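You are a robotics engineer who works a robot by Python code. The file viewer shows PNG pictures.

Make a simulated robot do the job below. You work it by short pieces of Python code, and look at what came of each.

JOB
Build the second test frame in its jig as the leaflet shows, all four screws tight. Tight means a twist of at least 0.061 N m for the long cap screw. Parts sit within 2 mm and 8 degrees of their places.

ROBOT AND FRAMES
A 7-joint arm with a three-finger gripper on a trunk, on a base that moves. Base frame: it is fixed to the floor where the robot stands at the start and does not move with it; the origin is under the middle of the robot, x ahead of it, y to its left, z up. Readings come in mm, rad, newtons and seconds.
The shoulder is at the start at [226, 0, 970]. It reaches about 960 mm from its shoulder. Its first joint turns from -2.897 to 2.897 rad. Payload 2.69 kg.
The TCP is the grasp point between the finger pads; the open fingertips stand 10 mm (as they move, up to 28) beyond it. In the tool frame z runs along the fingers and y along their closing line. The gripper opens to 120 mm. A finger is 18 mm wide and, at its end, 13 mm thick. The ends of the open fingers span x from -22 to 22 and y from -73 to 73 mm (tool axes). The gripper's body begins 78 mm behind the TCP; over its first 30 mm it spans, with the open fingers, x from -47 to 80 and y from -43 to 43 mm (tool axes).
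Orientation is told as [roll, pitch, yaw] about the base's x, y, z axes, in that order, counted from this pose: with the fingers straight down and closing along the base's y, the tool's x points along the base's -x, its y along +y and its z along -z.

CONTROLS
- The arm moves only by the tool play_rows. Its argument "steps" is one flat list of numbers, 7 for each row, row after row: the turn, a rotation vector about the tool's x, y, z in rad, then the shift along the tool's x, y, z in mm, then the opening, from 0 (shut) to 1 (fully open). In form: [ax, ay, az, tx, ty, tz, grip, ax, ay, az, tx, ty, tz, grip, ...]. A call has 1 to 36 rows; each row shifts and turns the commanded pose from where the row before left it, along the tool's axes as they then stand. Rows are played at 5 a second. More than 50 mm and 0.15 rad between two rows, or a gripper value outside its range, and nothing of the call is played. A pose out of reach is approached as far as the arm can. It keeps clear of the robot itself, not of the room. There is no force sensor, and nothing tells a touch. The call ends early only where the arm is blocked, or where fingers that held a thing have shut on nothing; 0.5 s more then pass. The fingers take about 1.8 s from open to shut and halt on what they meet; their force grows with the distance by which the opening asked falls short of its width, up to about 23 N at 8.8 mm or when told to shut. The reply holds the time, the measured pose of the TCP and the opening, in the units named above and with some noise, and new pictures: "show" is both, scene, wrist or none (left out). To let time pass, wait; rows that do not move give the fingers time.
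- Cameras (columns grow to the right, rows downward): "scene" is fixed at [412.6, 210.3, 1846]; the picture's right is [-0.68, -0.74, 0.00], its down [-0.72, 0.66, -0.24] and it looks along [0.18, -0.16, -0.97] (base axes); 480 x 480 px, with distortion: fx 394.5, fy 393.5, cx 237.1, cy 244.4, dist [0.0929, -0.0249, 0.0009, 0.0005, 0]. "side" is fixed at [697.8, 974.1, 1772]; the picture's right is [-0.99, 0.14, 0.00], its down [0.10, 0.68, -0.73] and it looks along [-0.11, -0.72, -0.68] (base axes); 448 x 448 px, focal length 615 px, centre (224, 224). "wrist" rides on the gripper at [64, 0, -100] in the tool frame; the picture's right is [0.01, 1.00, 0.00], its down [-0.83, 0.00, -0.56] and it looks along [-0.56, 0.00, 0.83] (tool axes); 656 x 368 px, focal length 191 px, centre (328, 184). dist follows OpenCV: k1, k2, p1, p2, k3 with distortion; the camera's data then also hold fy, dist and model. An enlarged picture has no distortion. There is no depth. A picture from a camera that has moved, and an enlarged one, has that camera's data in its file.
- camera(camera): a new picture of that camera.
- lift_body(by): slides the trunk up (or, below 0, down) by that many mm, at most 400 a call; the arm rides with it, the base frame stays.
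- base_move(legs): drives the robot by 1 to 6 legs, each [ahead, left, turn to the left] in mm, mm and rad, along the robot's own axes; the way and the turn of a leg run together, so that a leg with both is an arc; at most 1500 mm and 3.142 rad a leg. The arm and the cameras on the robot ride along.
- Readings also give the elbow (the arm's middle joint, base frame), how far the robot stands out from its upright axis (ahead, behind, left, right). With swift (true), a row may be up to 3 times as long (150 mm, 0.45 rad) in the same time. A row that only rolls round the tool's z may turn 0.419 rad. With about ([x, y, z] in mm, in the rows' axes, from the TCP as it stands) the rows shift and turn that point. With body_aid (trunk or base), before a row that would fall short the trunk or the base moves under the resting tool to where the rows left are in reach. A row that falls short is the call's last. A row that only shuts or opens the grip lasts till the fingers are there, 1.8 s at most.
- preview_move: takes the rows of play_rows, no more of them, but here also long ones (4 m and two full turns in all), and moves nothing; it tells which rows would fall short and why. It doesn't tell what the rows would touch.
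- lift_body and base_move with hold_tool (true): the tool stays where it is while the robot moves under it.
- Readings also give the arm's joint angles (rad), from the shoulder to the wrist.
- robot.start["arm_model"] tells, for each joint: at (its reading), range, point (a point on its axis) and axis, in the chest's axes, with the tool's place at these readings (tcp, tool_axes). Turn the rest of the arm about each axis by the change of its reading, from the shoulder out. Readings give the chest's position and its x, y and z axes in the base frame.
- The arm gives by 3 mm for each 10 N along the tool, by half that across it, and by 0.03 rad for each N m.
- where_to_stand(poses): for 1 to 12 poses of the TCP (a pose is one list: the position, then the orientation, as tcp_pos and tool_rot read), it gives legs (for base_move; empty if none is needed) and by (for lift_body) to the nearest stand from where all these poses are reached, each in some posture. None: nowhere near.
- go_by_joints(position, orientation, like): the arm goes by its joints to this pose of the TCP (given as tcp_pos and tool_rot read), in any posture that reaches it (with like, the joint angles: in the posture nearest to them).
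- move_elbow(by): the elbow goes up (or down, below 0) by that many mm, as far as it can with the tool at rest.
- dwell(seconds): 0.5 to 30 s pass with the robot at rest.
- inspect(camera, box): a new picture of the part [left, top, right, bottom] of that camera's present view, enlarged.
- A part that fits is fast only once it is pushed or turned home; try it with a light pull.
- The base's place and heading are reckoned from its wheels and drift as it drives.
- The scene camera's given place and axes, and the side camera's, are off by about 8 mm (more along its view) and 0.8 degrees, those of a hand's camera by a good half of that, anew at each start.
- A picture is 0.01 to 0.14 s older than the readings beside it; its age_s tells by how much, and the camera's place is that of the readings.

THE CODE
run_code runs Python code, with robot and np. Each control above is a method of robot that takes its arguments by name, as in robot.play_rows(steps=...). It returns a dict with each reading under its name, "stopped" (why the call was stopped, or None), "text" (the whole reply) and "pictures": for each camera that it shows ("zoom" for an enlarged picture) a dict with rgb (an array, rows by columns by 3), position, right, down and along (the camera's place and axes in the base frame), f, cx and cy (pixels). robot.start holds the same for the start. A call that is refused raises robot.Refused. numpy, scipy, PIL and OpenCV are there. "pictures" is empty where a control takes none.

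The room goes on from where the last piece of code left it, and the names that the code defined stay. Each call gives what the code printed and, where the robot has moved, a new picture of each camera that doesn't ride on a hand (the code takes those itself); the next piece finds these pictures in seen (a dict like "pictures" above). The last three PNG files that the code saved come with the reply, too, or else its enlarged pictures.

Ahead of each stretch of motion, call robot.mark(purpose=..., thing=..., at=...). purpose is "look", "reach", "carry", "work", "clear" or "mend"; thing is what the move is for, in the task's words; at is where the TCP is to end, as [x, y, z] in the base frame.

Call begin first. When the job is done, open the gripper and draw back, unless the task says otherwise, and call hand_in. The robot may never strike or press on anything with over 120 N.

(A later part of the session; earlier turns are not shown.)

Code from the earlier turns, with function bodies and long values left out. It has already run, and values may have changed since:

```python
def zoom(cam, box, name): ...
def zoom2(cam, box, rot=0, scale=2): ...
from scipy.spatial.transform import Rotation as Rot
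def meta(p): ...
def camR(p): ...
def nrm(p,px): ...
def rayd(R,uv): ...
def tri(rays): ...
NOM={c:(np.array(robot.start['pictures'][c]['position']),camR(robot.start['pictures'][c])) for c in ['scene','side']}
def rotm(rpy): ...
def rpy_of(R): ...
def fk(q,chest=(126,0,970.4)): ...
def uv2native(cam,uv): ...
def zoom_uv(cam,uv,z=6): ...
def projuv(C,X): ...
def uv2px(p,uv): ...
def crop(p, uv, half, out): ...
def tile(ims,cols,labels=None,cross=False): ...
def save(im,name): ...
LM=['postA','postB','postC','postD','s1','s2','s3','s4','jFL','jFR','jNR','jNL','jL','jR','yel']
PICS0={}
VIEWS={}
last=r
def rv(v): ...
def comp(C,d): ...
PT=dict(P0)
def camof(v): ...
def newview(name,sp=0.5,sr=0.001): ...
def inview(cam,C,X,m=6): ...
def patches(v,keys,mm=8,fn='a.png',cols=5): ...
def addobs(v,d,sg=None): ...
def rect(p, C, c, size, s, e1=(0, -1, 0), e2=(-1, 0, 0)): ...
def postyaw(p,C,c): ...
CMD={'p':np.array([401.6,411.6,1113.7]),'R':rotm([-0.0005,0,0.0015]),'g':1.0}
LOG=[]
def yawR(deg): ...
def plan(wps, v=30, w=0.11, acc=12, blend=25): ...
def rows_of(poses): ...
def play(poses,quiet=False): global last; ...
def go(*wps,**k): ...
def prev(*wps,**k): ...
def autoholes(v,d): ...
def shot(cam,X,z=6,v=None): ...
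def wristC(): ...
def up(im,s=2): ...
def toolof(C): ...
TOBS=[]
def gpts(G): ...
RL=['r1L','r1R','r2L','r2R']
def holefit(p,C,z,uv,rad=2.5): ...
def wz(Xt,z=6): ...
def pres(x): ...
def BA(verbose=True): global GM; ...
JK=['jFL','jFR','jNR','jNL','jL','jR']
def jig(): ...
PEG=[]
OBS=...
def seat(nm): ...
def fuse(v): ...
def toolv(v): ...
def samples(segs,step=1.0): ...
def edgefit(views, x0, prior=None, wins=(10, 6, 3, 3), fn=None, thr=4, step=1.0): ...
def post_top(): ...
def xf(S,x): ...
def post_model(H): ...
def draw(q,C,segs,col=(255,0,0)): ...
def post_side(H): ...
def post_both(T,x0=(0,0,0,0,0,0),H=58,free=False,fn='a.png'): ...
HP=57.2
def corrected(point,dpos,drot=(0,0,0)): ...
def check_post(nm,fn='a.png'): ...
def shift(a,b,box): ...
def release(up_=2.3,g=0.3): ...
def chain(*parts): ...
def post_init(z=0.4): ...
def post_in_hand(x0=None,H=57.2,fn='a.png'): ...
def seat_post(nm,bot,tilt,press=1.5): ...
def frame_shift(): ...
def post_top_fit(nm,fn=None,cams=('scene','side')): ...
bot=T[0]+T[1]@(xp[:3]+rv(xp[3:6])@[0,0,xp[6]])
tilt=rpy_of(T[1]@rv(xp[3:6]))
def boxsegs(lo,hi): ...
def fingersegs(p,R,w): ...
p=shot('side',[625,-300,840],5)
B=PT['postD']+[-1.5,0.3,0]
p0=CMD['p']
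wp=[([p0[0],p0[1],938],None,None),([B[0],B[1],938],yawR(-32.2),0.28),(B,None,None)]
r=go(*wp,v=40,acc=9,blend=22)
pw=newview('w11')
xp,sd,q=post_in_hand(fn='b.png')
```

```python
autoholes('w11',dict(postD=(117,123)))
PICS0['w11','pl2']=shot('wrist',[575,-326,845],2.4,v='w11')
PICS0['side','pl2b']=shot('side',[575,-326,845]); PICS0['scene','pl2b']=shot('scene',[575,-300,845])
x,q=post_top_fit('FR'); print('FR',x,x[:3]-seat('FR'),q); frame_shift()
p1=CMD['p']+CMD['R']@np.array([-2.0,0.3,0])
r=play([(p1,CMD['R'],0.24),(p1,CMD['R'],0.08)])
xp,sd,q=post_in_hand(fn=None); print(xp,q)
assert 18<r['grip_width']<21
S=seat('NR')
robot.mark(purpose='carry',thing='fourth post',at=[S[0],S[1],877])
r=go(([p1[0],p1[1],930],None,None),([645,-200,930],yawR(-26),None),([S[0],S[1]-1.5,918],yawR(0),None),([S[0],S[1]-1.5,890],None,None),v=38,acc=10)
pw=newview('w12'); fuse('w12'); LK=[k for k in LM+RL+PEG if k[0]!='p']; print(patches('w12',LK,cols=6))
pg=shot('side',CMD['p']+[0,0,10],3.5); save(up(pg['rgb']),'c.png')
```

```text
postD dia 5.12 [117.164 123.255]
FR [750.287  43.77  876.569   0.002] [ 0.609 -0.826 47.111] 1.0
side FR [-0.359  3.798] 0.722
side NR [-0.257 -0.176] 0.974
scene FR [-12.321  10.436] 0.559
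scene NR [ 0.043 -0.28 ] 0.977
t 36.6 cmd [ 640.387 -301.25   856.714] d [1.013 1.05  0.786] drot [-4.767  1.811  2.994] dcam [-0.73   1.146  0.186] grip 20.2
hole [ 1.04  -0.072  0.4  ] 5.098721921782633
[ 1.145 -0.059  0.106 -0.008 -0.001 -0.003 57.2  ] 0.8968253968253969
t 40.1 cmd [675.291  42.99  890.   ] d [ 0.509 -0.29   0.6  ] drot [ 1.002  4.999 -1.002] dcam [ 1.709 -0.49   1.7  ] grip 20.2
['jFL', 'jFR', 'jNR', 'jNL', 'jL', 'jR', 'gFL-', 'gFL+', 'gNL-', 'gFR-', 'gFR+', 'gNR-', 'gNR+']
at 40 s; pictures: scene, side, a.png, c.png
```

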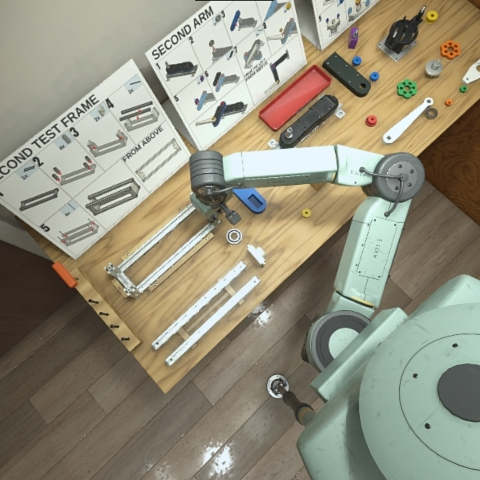

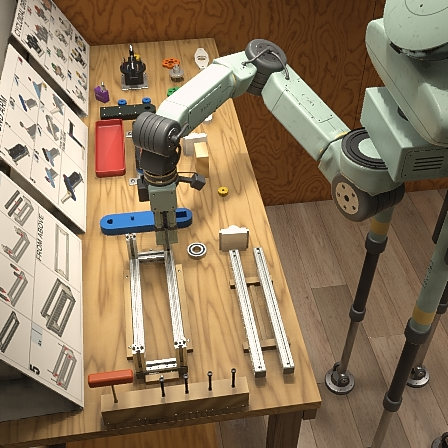

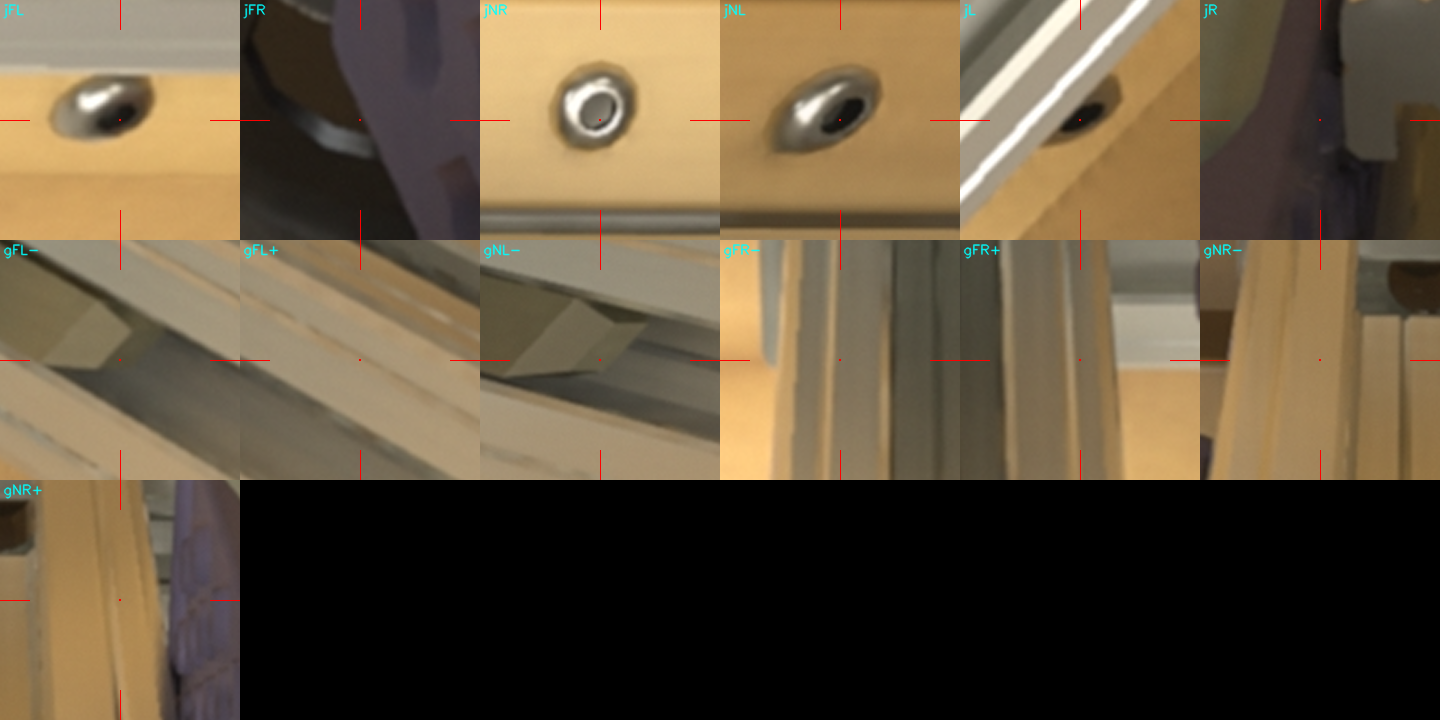

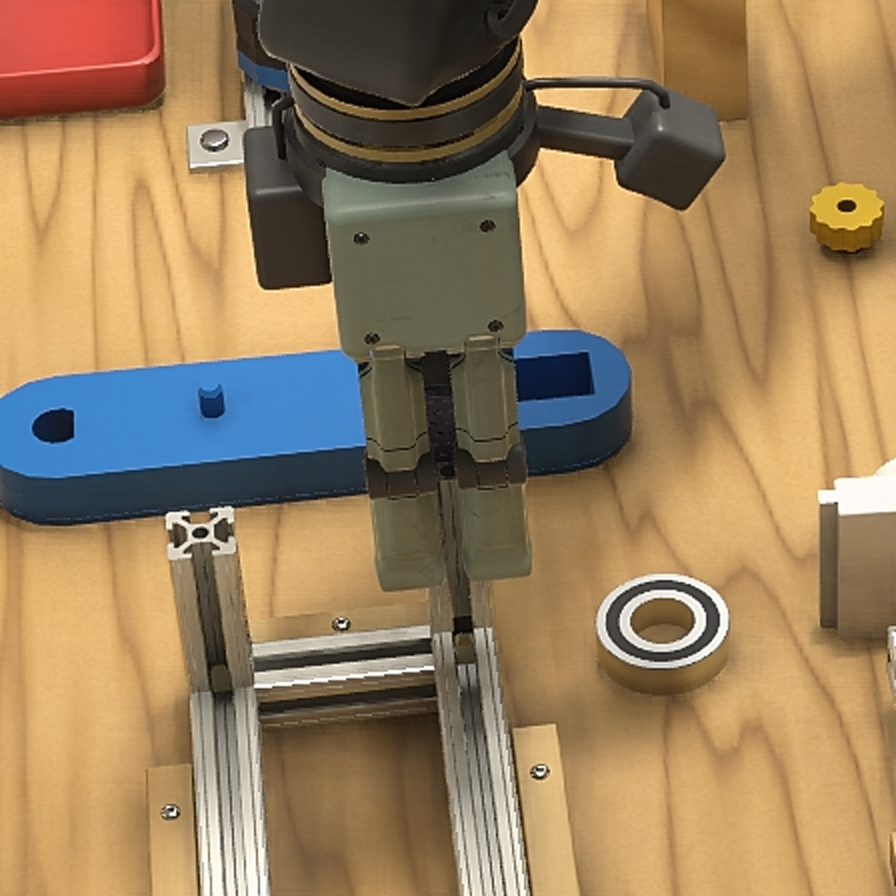

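```python
addobs('w12',dict(jFL=(118,116),jNR=(118,111),jNL=(122,115),jL=(121,118)))
for i,px in enumerate([(361,238.5),(488,226),(372,339),(496,326)]): TOBS.append(('w12','side',i,nrm(pg,np.array(px)/2),0.5/pg['f']))
BA(0); T=toolv('w12'); print(T[0]-CMD['p'],1e3*Rot.from_matrix(T[1]@CMD['R'].T).as_rotvec())
xp,sd,q=post_both(T,xp[:6],HP); print(xp,q)
bot=T[0]+T[1]@(xp[:3]+rv(xp[3:6])@[0,0,xp[6]]); tilt=rpy_of(T[1]@rv(xp[3:6])); print('bottom',bot,'seat',seat('NR'),1e3*tilt)
CH=np.mean([l['r']['chest position'] for l in LOG],0); print(CH,np.std([l['r']['chest position'] for l in LOG],0))
def fkw(r):
    p,R,_=fk(r['joint angles'],np.zeros(3)); A=np.array(r['chest axes']).T
    return CH+A@p,A@R
for l in LOG:
    p,R=fkw(l['r']); v=[v for v in VIEWS if VIEWS[v].get('q')==l['r']['joint angles']]
    s=''
    if v: Tv=toolv(v[0]); s=f"{v[0]} BA-cmd {Tv[0]-l['cmd']['p']} BA-fk {Tv[0]-p}"
    print(l['r']['t'],'fk-cmd',p-l['cmd']['p'],np.round(1e3*Rot.from_matrix(R@l['cmd']['R'].T).as_rotvec(),1),s)
```

```text
[ 1.347 -0.355  1.061] [ 0.008  4.999 -0.927]
[ 0.967 -0.099  0.402 -0.009  0.001 -0.007 57.202] 0.9248554913294798
bottom [675.326  43.064 833.465] seat [675.25   44.432 829.493] [9.265 5.948 5.588]
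[166.281  70.624 969.581] [0.405 0.455 0.575]
3.7 fk-cmd [ 2.09   1.609 -0.556] [0.6 4.5 1.7] w2 BA-cmd [1.329 2.263 0.553] BA-fk [-0.761  0.654  1.108]
5.3 fk-cmd [ 1.281 -1.622 -0.093] [ 3.  -0.5  4.8] w3 BA-cmd [ 0.414 -1.117  0.303] BA-fk [-0.867  0.505  0.396]
6.7 fk-cmd [-0.214 -0.342  0.586] [3.2 0.3 4.7] w4 BA-cmd [-1.136 -0.225  0.398] BA-fk [-0.923  0.118 -0.188]
7.6 fk-cmd [-0.418 -0.141  0.19 ] [ 2.5 -0.4  6.3] w5 BA-cmd [-1.261  0.388  0.482] BA-fk [-0.843  0.529  0.293]
10.1 fk-cmd [ 2.596 -1.061  1.68 ] [0.1 4.7 0.5] w6 BA-cmd [ 1.124 -0.533  1.59 ] BA-fk [-1.472  0.527 -0.09 ]
11.7 fk-cmd [ 1.296 -0.049  1.877] [ 1.4 -2.7  1.5] 
12.1 fk-cmd [ 1.448 -0.179  3.945] [-2.8 -4.7  0.4] 
13.0 fk-cmd [2.153 0.111 0.164] [-2.   1.8 -0. ] 
16.0 fk-cmd [ 1.905 -0.596  1.036] [-5.2  0.2  2.8] w7 BA-cmd [1.076 0.574 0.733] BA-fk [-0.829  1.17  -0.303]
16.9 fk-cmd [ 1.667 -0.819  1.905] [-4.2 -2.4  3.7] 
19.3 fk-cmd [ 2.102 -1.146  0.561] [ 3.5 -1.4 -2.7] w8 BA-cmd [ 0.324 -0.407  0.159] BA-fk [-1.778  0.739 -0.402]
20.7 fk-cmd [ 1.39  -0.473  1.759] [-2.4  1.  -4.1] 
21.6 fk-cmd [ 1.522 -0.782  0.647] [ 1.   1.4 -3.4] 
25.6 fk-cmd [ 2.626 -0.998 -0.254] [0.1 3.7 6.4] w9 BA-cmd [ 1.047 -0.125  0.373] BA-fk [-1.579  0.874  0.626]
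26.8 fk-cmd [ 3.31  -1.213 -0.255] [ 1.   1.9 -0.6] 
29.6 fk-cmd [0.689 1.054 0.212] [ 3.2 -3.2 -0.1] w10 BA-cmd [-0.79   1.345  0.939] BA-fk [-1.48   0.291  0.728]
30.9 fk-cmd [ 1.034 -0.123  1.315] [ 0.5 -1.   2.3] 
31.8 fk-cmd [ 1.823 -0.672 -0.984] [ 0.8 -1.3  1.8] 
35.8 fk-cmd [ 0.189 -0.01  -0.649] [-4.5  3.7  2.9] w11 BA-cmd [-0.735  0.65   0.26 ] BA-fk [-0.924  0.66   0.91 ]
36.6 fk-cmd [ 1.583 -0.35  -0.565] [-5.   3.1  4.6] 
40.1 fk-cmd [ 2.924 -0.724  0.195] [1.4 4.6 1.6] w12 BA-cmd [ 1.347 -0.355  1.061] BA-fk [-1.577  0.368  0.866]
at 40 s; pictures: a.png
```

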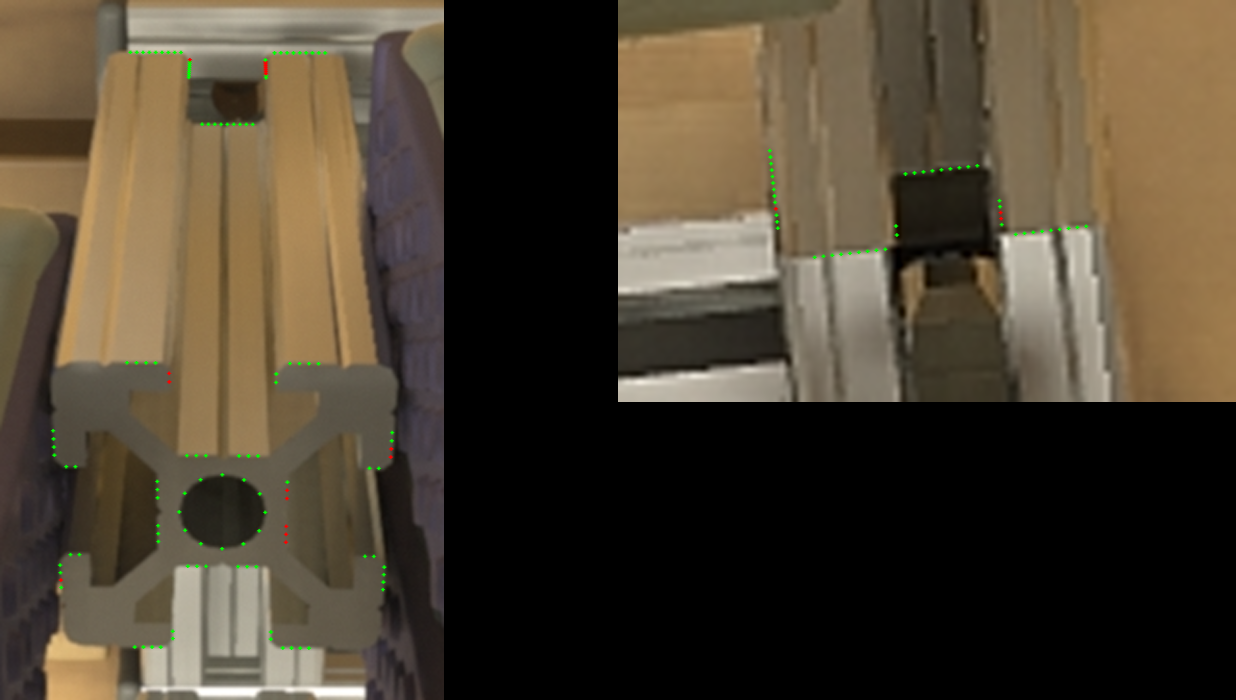

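```python
def wait(s=0.5):
    global last
    last=robot.dwell(seconds=s); p,R=fkw(last)
    print(last['t'],'fk-cmd',p-CMD['p'],np.round(1e3*Rot.from_matrix(R@CMD['R'].T).as_rotvec(),1),last['joint angles'])
print(last['joint angles'])
a=wz([0,-35,70],6)
wait(0.5); b=wz([0,-35,70],6); print(shift(a,b,(60,30,400,200))[0]/1147*180)
wait(0.5); b=wz([0,-35,70],6); print(shift(a,b,(60,30,400,200))[0]/1147*180)
save(tile([a['rgb'],b['rgb']],2),'a.png')
```

```text
[1.152, 1.901, -1.344, 2.021, -1.171, 1.623, -2.224]
40.6 fk-cmd [ 2.916 -0.724  0.144] [ 1.4  4.7 -0.4] [1.152, 1.901, -1.344, 2.021, -1.171, 1.623, -2.222]
[-0.14  0.03]
41.1 fk-cmd [ 2.916 -0.724  0.144] [1.4 4.7 1.6] [1.152, 1.901, -1.344, 2.021, -1.171, 1.623, -2.224]
[-0.066 -0.027]
at 41 s; pictures: scene, side, a.png
```

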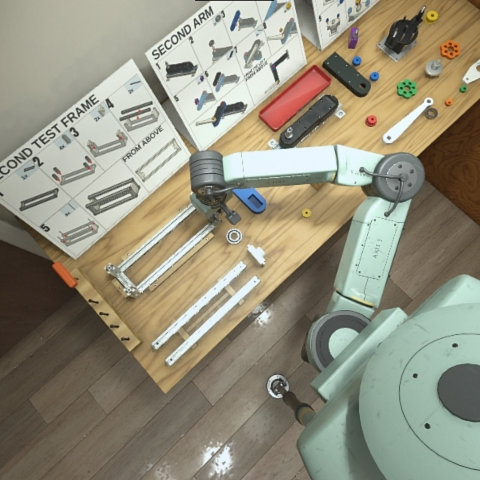

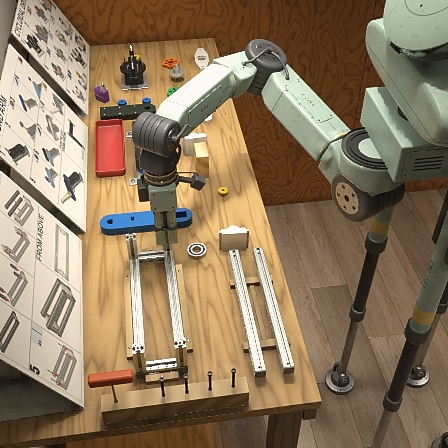

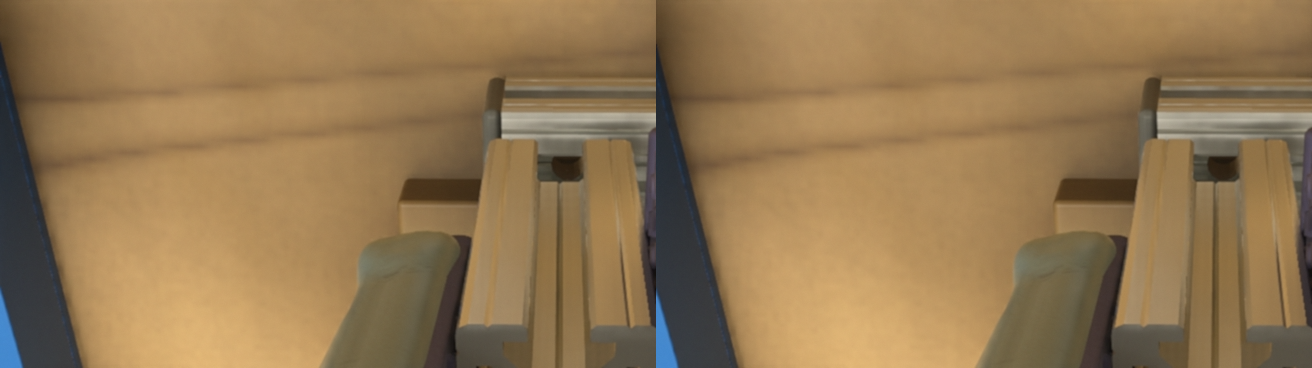

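```python
REF={}
def setref(T):
    p,R=fkw(last); REF['dp']=T[0]-p; REF['dR']=T[1]@R.T
def now():
    p,R=fkw(last); return p+REF['dp'],REF['dR']@R
setref(T); bt=T[1].T@(bot-T[0]); S=seat('NR')+[0.2,-0.2,0]
d=S-bot
p1,R1=corrected(bot,np.r_[d[:2]+[0.9,-0.3],-0.7],-np.array([0.007,0.002,0.004]))
play([(p1,R1,CMD['g']),(p1-[0,0,1],R1,CMD['g']),(p1-[0,0,2.2],R1,CMD['g'])])
Tn=now(); b=Tn[0]+Tn[1]@bt; print(b-S,1e3*rpy_of(Tn[1]@rv(xp[3:6])))
d=S-b; assert np.abs(d[:2]).max()<1.3
p1=CMD['p']+np.r_[0.7*d[:2],0]; h=-d[2]+10+1.5
play([(p1-[0,0,z],R1,CMD['g']) for z in np.array([0.08,0.3,0.6,0.88,1])*h])
Tn=now(); b=Tn[0]+Tn[1]@bt; print(b-S)
check_post('NR')
```

```text
t 41.9 cmd [676.203  44.253 887.099] d [1.397 1.147 0.801] drot [3.    2.008 3.996] dcam [-0.905  0.091  0.933] grip 20.2
[-0.221 -0.639  0.001] [1.208 0.507 3.906]
t 43.2 cmd [676.357  44.701 875.598] d [ 1.243 -0.101  2.302] drot [3.    2.008 3.996] dcam [0.141 0.143 0.634] grip 20.2
[ 0.776 -0.106 -9.561]
at 43 s; pictures: scene, side, a.png
```

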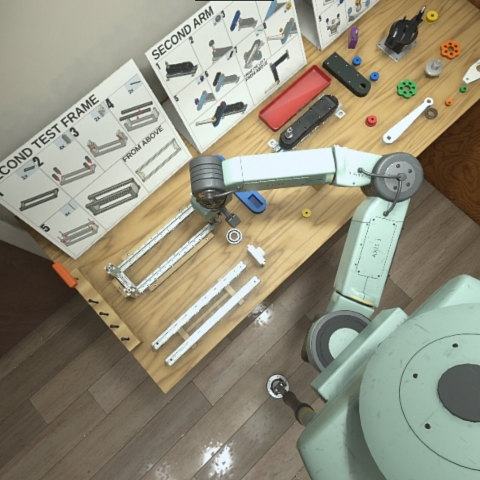

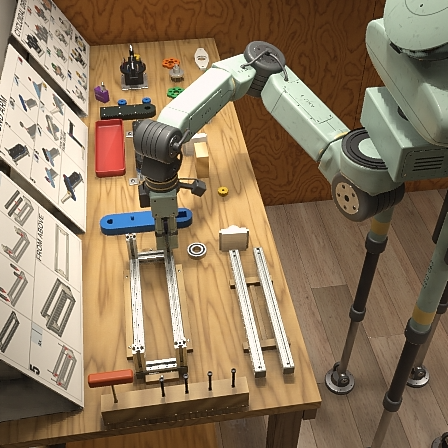

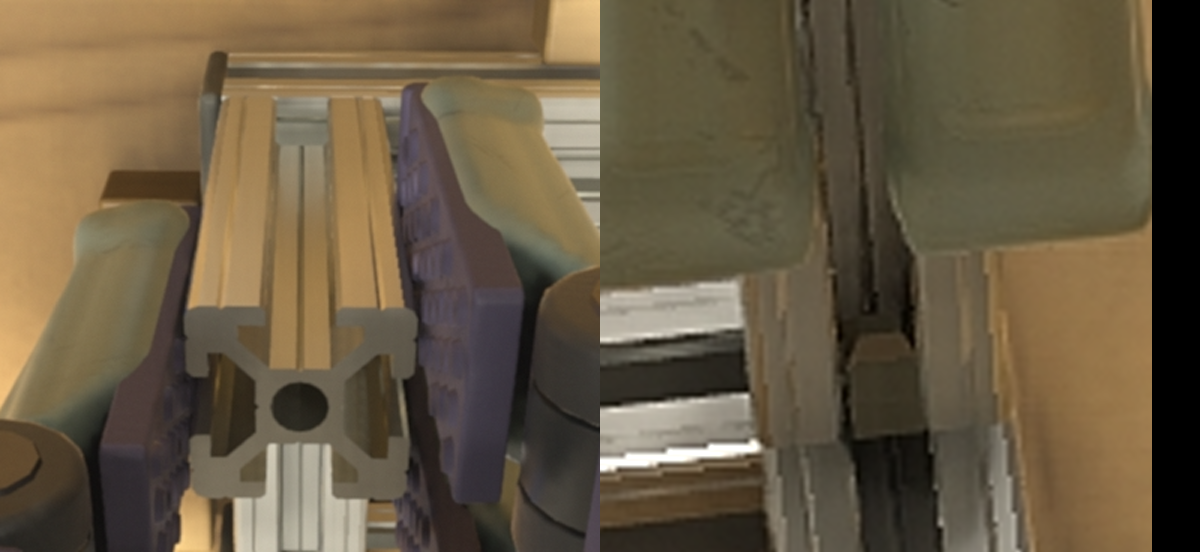

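```python
ims=[]
for key,v,c in [(('scene','pl1'),'scene',[532,48,856]),(('side','pl1'),'side',[532,48,856]),(('scene','pl2'),'scene',[575,-315,856]),(('w11','pl2'),'w11',[575,-315,856])]:
    ims.append(rect(PICS0[key],camof(v),c,100,5)[0])
save(tile(ims,2,None,True),'a.png')
save(up(PICS0['w11','pl2']['rgb']),'b.png')
```

```text
at 43 s; pictures: a.png, b.png
```

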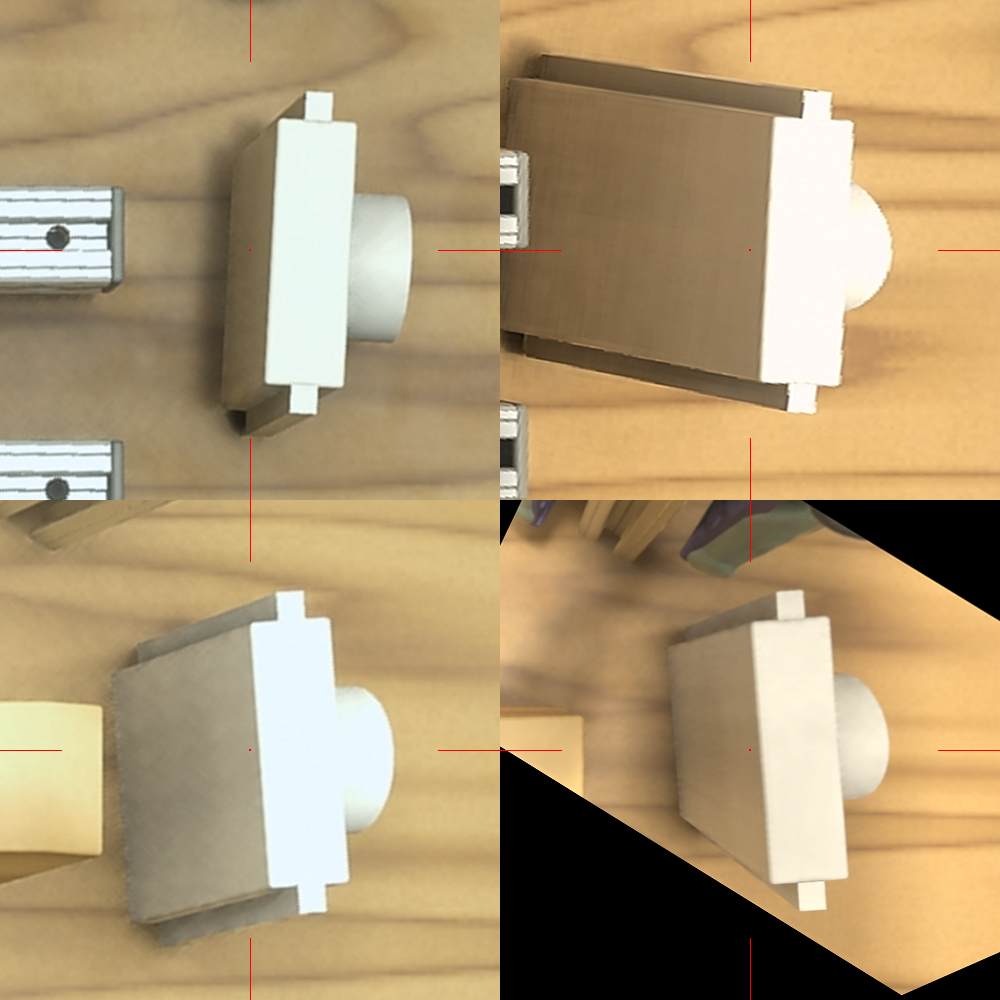

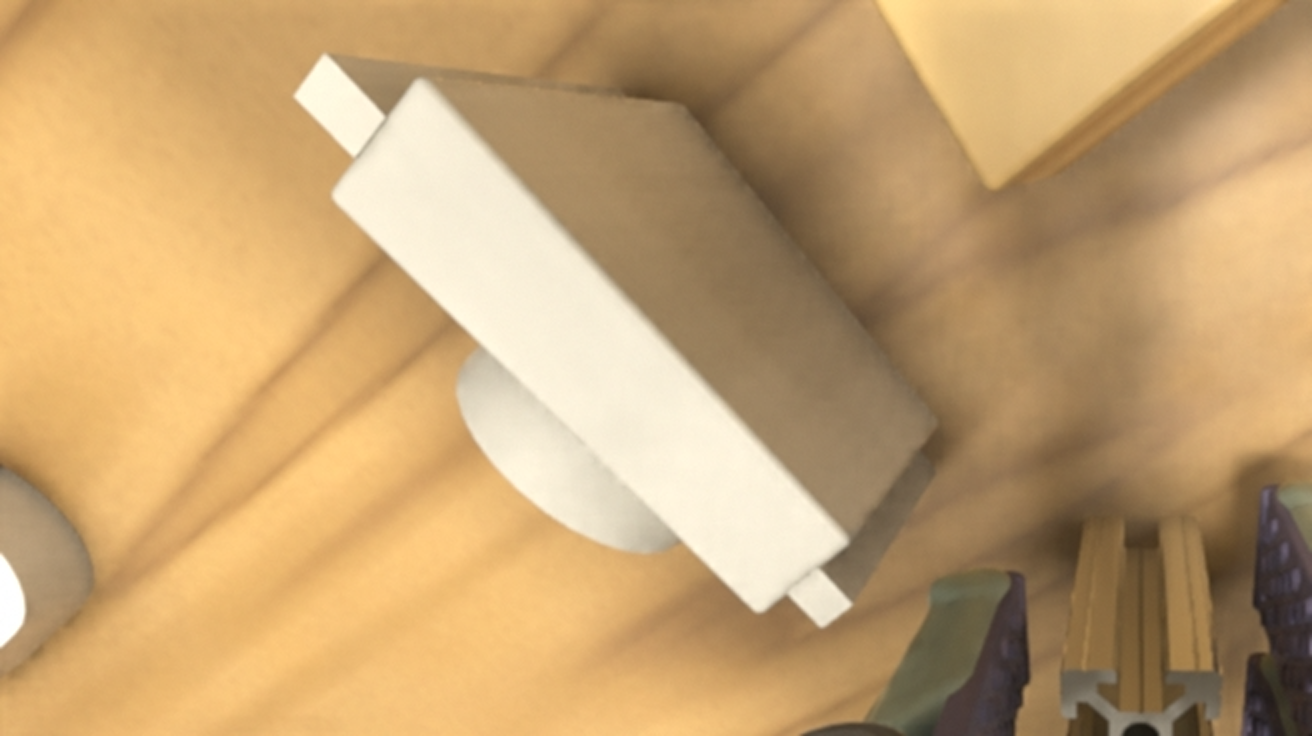

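```python
PD=np.array([26.5,7.8,32.2,2.7,56.0,15.0,22.0,22.0]) # W,T,Wt,tt,H,boss r,boss depth,boss face y
def plate_top(D):
    W,T_,Wt,tt=D[:4]; S=[]
    for s in (-1,1):
        S+=[[[-W+2,s*T_,0.2],[W-2,s*T_,0.2]],[[s*Wt,-tt+.6,0],[s*Wt,tt-.6,0]]]
        for t in (-1,1): S+=[[[s*W,t*(tt+1),0.2],[s*W,t*(T_-1),0.2]],[[s*(W+1),t*tt,0],[s*(Wt-.6),t*tt,0]]]
    return np.array(S,float)
def boss_arc(D,a0,a1,n=10):
    r,zc,yf=D[5:8]; A=np.radians(np.linspace(a0,a1,n))
    return np.array([[[r*np.sin(a+e),-yf,zc-r*np.cos(a+e)] for e in (-.04,.04)] for a in A])
def plate_bot(D): return np.array([[[-D[0]+2,D[1]-.2,D[4]],[-D[0]+12,D[1]-.2,D[4]]],[[D[0]-12,D[1]-.2,D[4]],[D[0]-2,D[1]-.2,D[4]]]])
def wf(S,p,yaw): return np.asarray(p)+S@rotm([0,0,yaw]).T
x0=np.r_[531.4,35.7,np.radians(-2.8),574.5,-325.1,np.radians(4.3),856,PD,0,0]
P1=lambda x,S: wf(S,[x[0],x[1],x[6]],x[2]); P2=lambda x,S: wf(S,[x[3],x[4],x[6]],x[5])
vs=[(PICS0['scene','pl1'],lambda x:(camof('scene'),P1(x,np.r_[plate_top(x[7:]),boss_arc(x[7:],-80,80)]))),
(PICS0['side','pl1'],lambda x:(camof('side'),P1(x,np.r_[plate_top(x[7:]),boss_arc(x[7:],-45,45),plate_bot(x[7:])]))),
(PICS0['scene','pl2'],lambda x:(camof('scene'),P2(x,np.r_[plate_top(x[7:]),boss_arc(x[7:],-70,70)])))]
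x,sd,q=edgefit(vs,x0[:15],wins=(6,4,2,2),fn='a.png'); print(x,sd,q,np.degrees(x[[2,5]]))
PL1=(np.array([x[0],x[1],x[6]]),x[2]); PL2=(np.array([x[3],x[4],x[6]]),x[5]); PD=x[7:15]
```

```text
[ 531.509   35.615   -0.052  574.665 -325.511    0.073  855.271   26.613    7.951   32.212    2.692   55.104   14.662   18.685   20.931] [0.033 0.045 0.001 0.053 0.061 0.003 0.076 0.037 0.031 0.048 0.053 0.113 0.19  0.264 0.104] 0.9884169884169884 [-2.955  4.207]
at 43 s; pictures: a.png
```

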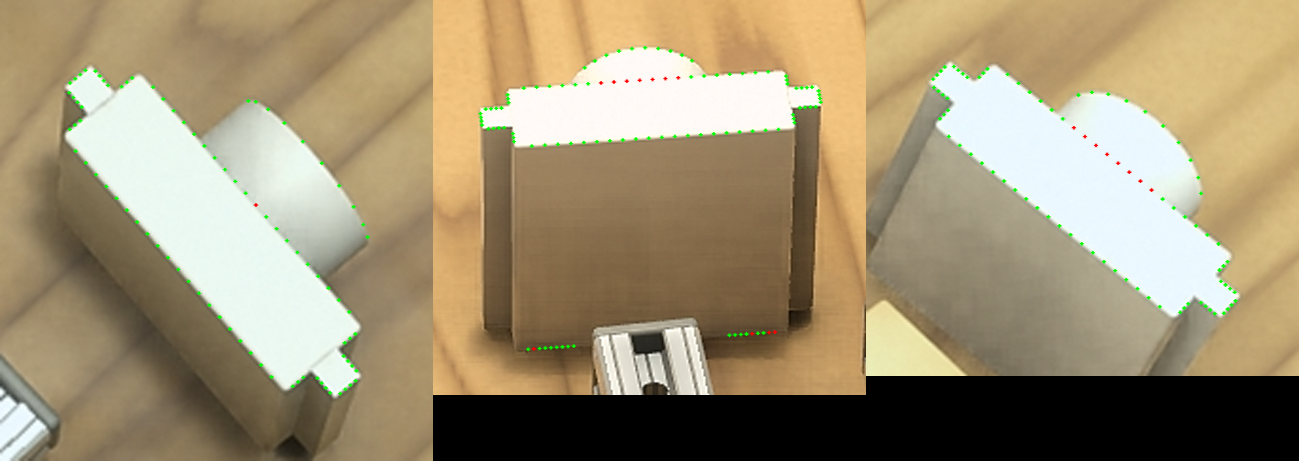

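```python
robot.mark(purpose='clear',thing='fourth post',at=[675,44,877])
play([(CMD['p']+[-0.5,0,1.2],CMD['R'],CMD['g']),(CMD['p']+[-0.5,0,1.2],CMD['R'],0.335)],quiet=True)
B=wf(np.array([0,-6.5,0]),*PL1)+[-0.4,-0.1,-0.6]; p0=CMD['p']
wp=[([p0[0],p0[1],935],None,None),([B[0],B[1],920],rotm([0,0,PL1[1]]),None),(B,None,None)]
prev(*wp)
robot.mark(purpose='reach',thing='first end plate',at=B.tolist())
r=go(*wp,v=32,acc=8,blend=22); print(r['joint angles'],r['elbow'])
pf=wz([0,0,15],2.6); save(up(pf['rgb']),'a.png')
def plate_in_hand(x0,fn='b.png',wins=(8,4,2,2)):
    p=wz([8,0,10],2.8)
    return edgefit([(p,lambda x:(p['Ct'],xf(plate_top(PD),x)))],x0,prior=lambda x:np.r_[x[3:5]/0.01,(x[2]-x0[2])/2],fn=fn,wins=wins)
xq,sd,q=plate_in_hand([0,6.5,0,0,0,0]); print(xq,sd,q)
```

```text
11 every row is in reach
t 46.9 cmd [530.774  29.024 854.671] d [-1.574 -4.324  0.829] drot [ 1.998 -0.099  4.568] dcam [-2.859 -2.723 -0.971] grip 40.2
[1.504, 1.838, -1.208, 2.499, -1.122, 1.566, -2.049] [323.0, -269.1, 1077.3]
[-1.941  5.475 -0.966 -0.001  0.001  0.012] [0.324 0.499 0.642 0.01  0.01  0.015] 0.7058823529411765
at 47 s; pictures: scene, side, a.png, b.png
```

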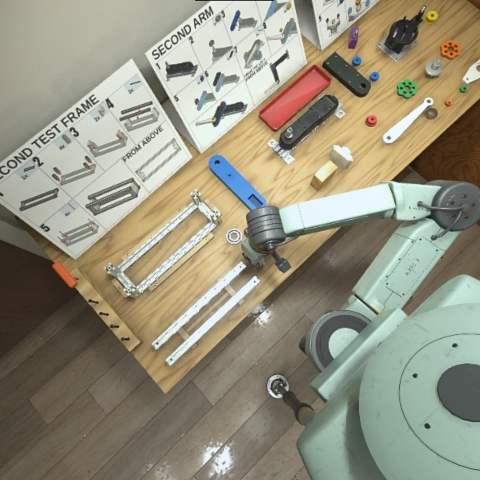

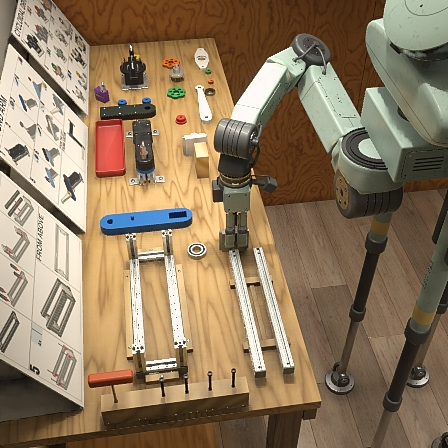

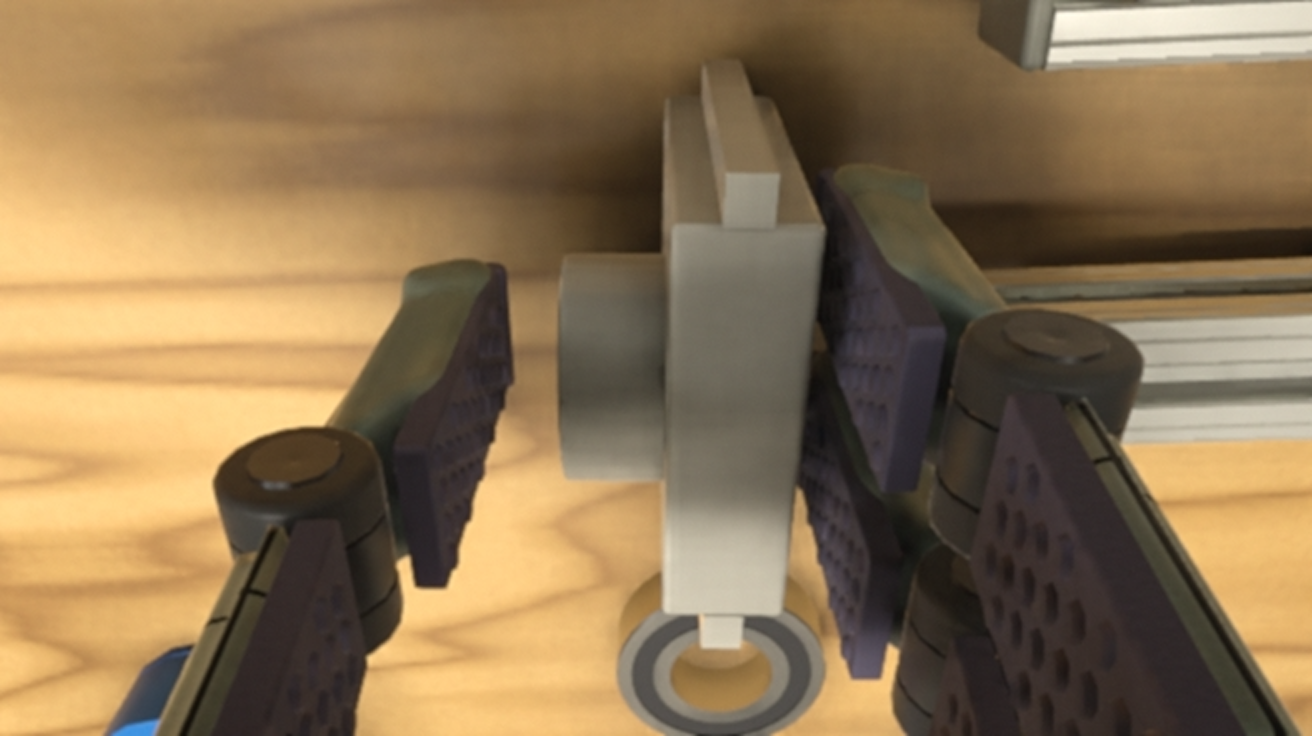

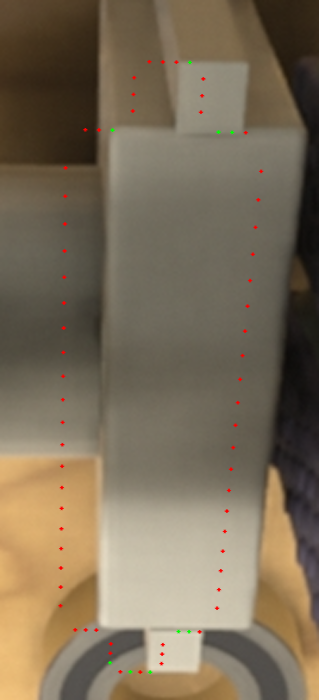

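```python
xq,sd,q=plate_in_hand([-2,9.8,-0.7,0,0,0]); print(xq,sd,q)
p,R=fkw(last); print(p-CMD['p']); print(last['text'])
for nm in ['FL','NL','FR','NR']:
    x,q=post_top_fit(nm); print(nm,x,x[:3]-seat(nm),q)
```

```text
[-1.806  9.121 -0.759  0.004 -0.005  0.005] [0.168 0.046 0.318 0.009 0.005 0.001] 0.863013698630137
[-0.17  -3.651 -0.336]
t: 46.9
tcp_pos: [529.2, 24.7, 855.5]
tool_rot: [0.002, 0.0, -0.047]
grip_width: 40.2
joint angles: [1.504, 1.838, -1.208, 2.499, -1.122, 1.566, -2.049]
elbow: [323.0, -269.1, 1077.3]
joints allow a turn about the tool's z of: [0.524, -1.047]
trunk travel left (down, up): [-547.0, 66.0]
robot x, y, heading: [41.1, 71.8, 0.003]
stands out: [540.0, 306.0, 306.0, 413.0]
chest position: [164.9, 72.0, 971.3]
chest axes: [[1.0, 0.0021, 0.0], [-0.0021, 1.0, 0.0], [0.0, 0.0, 1.0]]
FL [749.127 325.235 876.699   0.004] [-0.62   0.764 47.209] 0.9937106918238994
NL [674.984 324.818 876.661   0.   ] [-0.413  0.232 47.158] 0.9937106918238994
FR [750.286  43.723 876.604   0.004] [ 0.642 -0.797 47.105] 1.0
NR [675.372  43.54  876.605  -0.   ] [ 0.122 -0.892 47.112] 1.0
at 47 s; pictures: b.png
```

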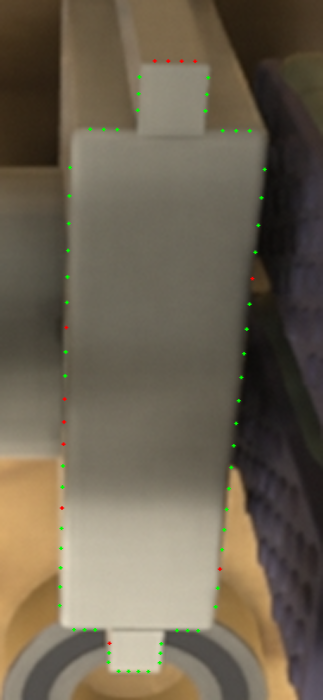

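```python
p1=CMD['p']+CMD['R']@np.array([-1.5,2.3,0])
r=play([(p1,CMD['R'],0.31),(p1,CMD['R'],0.15)])
xq,sd,q=plate_in_hand([0,6.5,-0.7,0,0,0]); print(xq,sd,q)
pf=wz([0,0,15],2.6); save(up(pf['rgb']),'a.png')
```

```text
t 47.6 cmd [532.391  31.244 854.671] d [ 1.309 -2.744  0.529] drot [ 1.998 -0.099  4.568] dcam [ 0.824 -1.842  0.629] grip 29.2
[ 0.659  6.269 -0.252  0.    -0.014 -0.   ] [0.161 0.026 0.333 0.009 0.006 0.001] 0.84
at 48 s; pictures: scene, side, b.png, a.png
```

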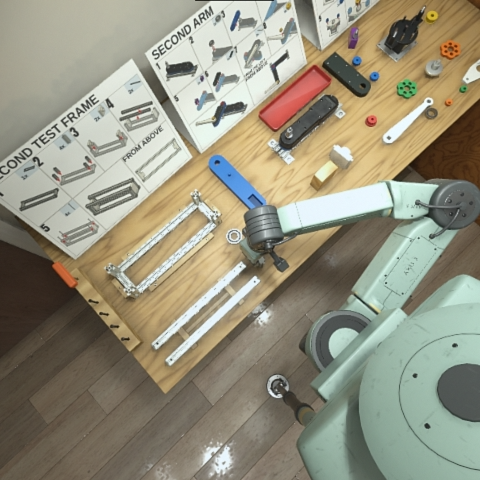

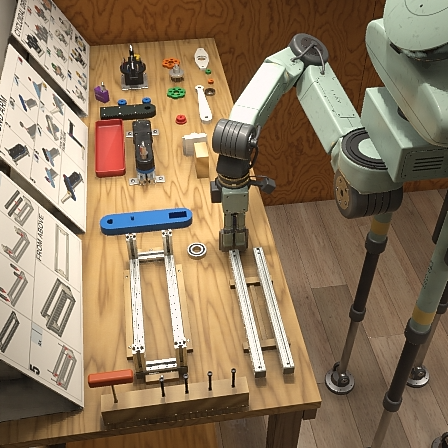

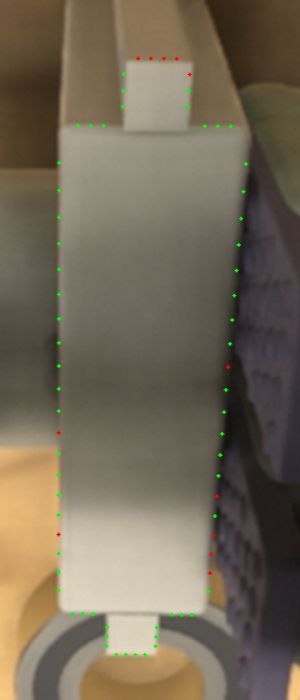

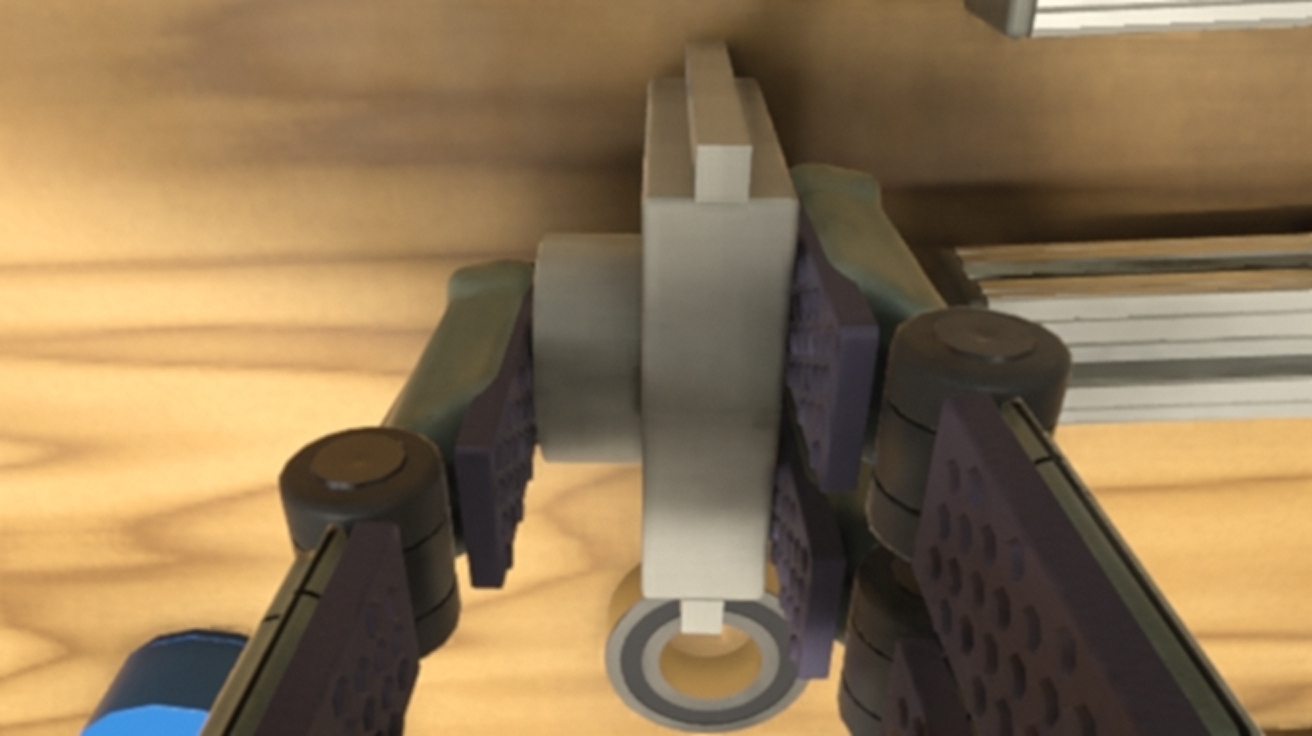

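```python
POST={nm:post_top_fit(nm)[0] for nm in ['FL','NL','FR','NR']}
def slow_down(zs=(4,2,1)):
    return [(CMD['p']-[0,0,z],CMD['R'],CMD['g']) for z in np.cumsum(zs)]
robot.mark(purpose='carry',thing='first end plate',at=[712.5,318.5,875])
p0=CMD['p']
r=play(chain(lambda:plan([([p0[0],p0[1],925],None,None),([712.2,318.7,965],rotm([0,0,0.005]),None),([712.2,318.7,943],None,None)],v=36,acc=9),slow_down))
pw=newview('w13'); fuse('w13'); LK=JK+['s1','s2','s3','s4']+RL; print(patches('w13',LK,cols=6))
pf=wz([10,0,35],3); save(up(pf['rgb']),'b.png')
pg=shot('side',CMD['p']+[0,0,10],3.5); save(up(pg['rgb']),'c.png')
```

```text
t 51.8 cmd [712.2 318.7 936. ] d [ 0.5 -1.1  0.9] drot [ 0.991  2.004 -1.001] dcam [ 0.099 -0.98   1.5  ] grip 29.2
['jFL', 'jFR', 'jNR', 'jNL', 'jL', 'jR', 's1', 's2', 's3']
at 52 s; pictures: scene, side, a.png, b.png, c.png
```

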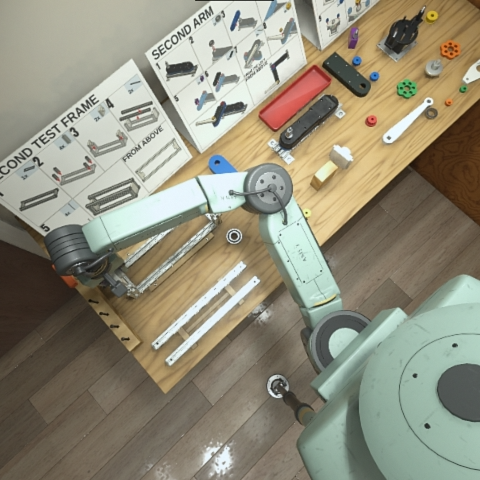

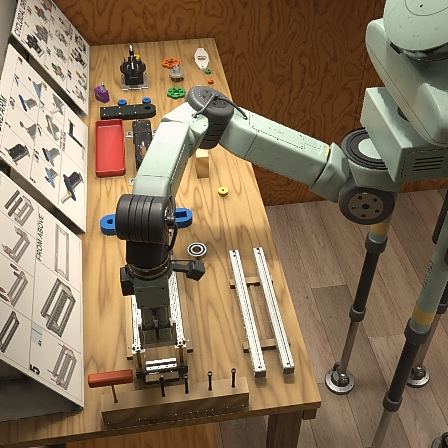

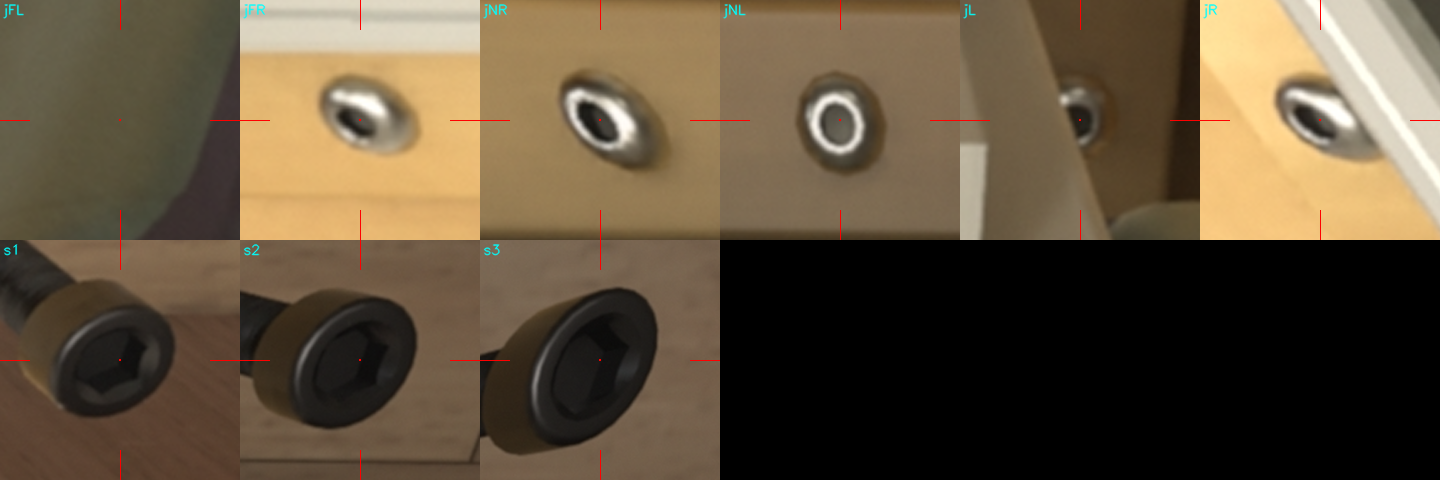

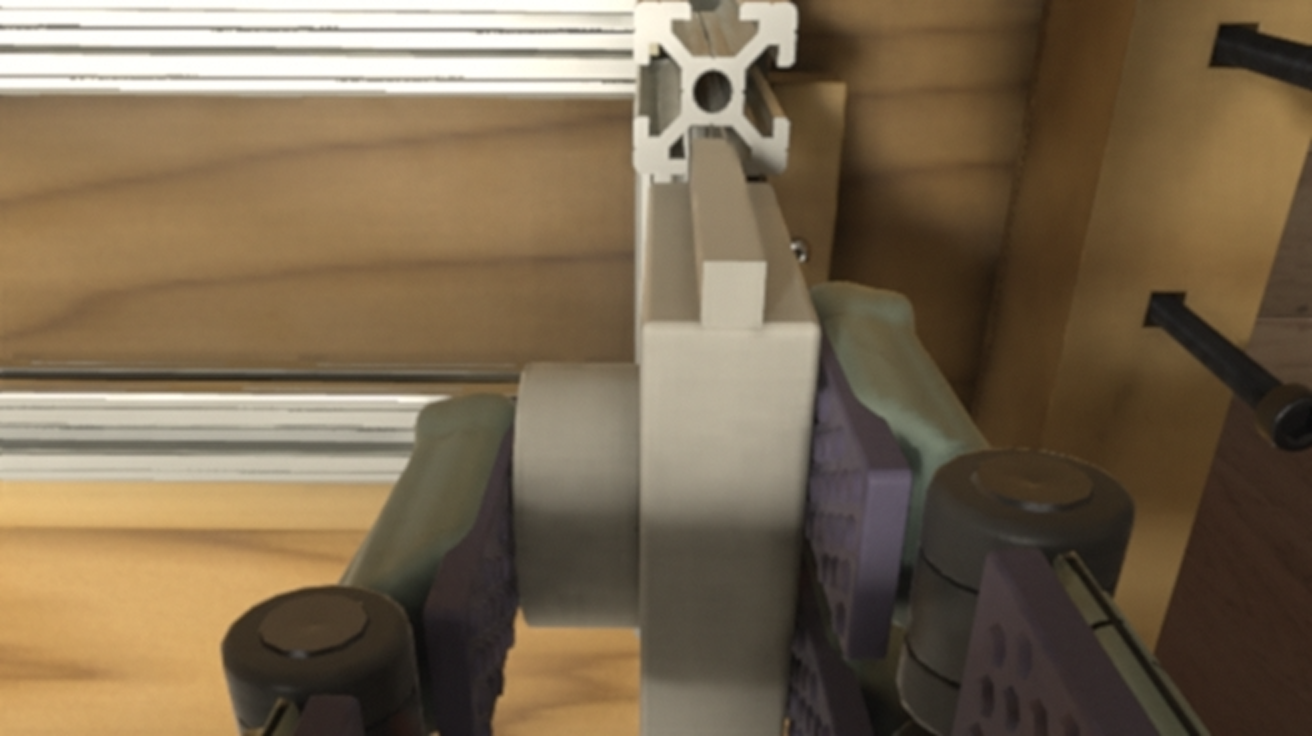

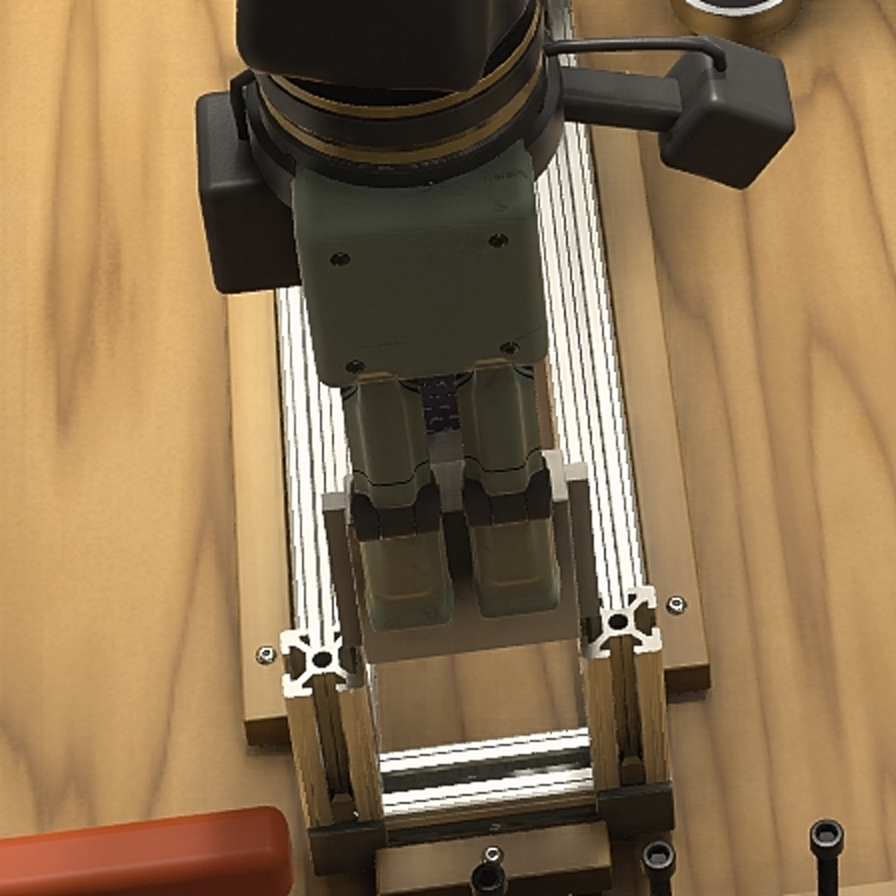

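```python
addobs('w13',dict(jFR=(116,122),jNR=(117,122),jNL=(117,124),jR=(115,122),s1=(115,121),s2=(114,122),s3=(114,127)))
for i,px in enumerate([(340,259.5),(499,240.5),(355,367),(510,348)]): TOBS.append(('w13','side',i,nrm(pg,np.array(px)/2),0.5/pg['f']))
PP={nm:{c:projuv(camof(c),POST[nm][:3]) for c in NOM} for nm in POST}
BA(0); T=toolv('w13'); print(T[0]-CMD['p'],1e3*Rot.from_matrix(T[1]@CMD['R'].T).as_rotvec()); setref(T); print(REF['dp'])
for nm in POST: POST[nm][:3]=tri([(camof(c)[0],rayd(camof(c)[1],PP[nm][c])) for c in NOM])[0]
p=wz([30,6,50],6); save(up(p['rgb']),'a.png')
ps=shot('side',[712,325,895]); save(up(ps['rgb']),'b.png')
```

```text
[-0.004 -0.935  1.358] [ 2.464  1.361 -0.957]
[-1.036  0.408  0.47 ]
at 52 s; pictures: a.png, b.png
```

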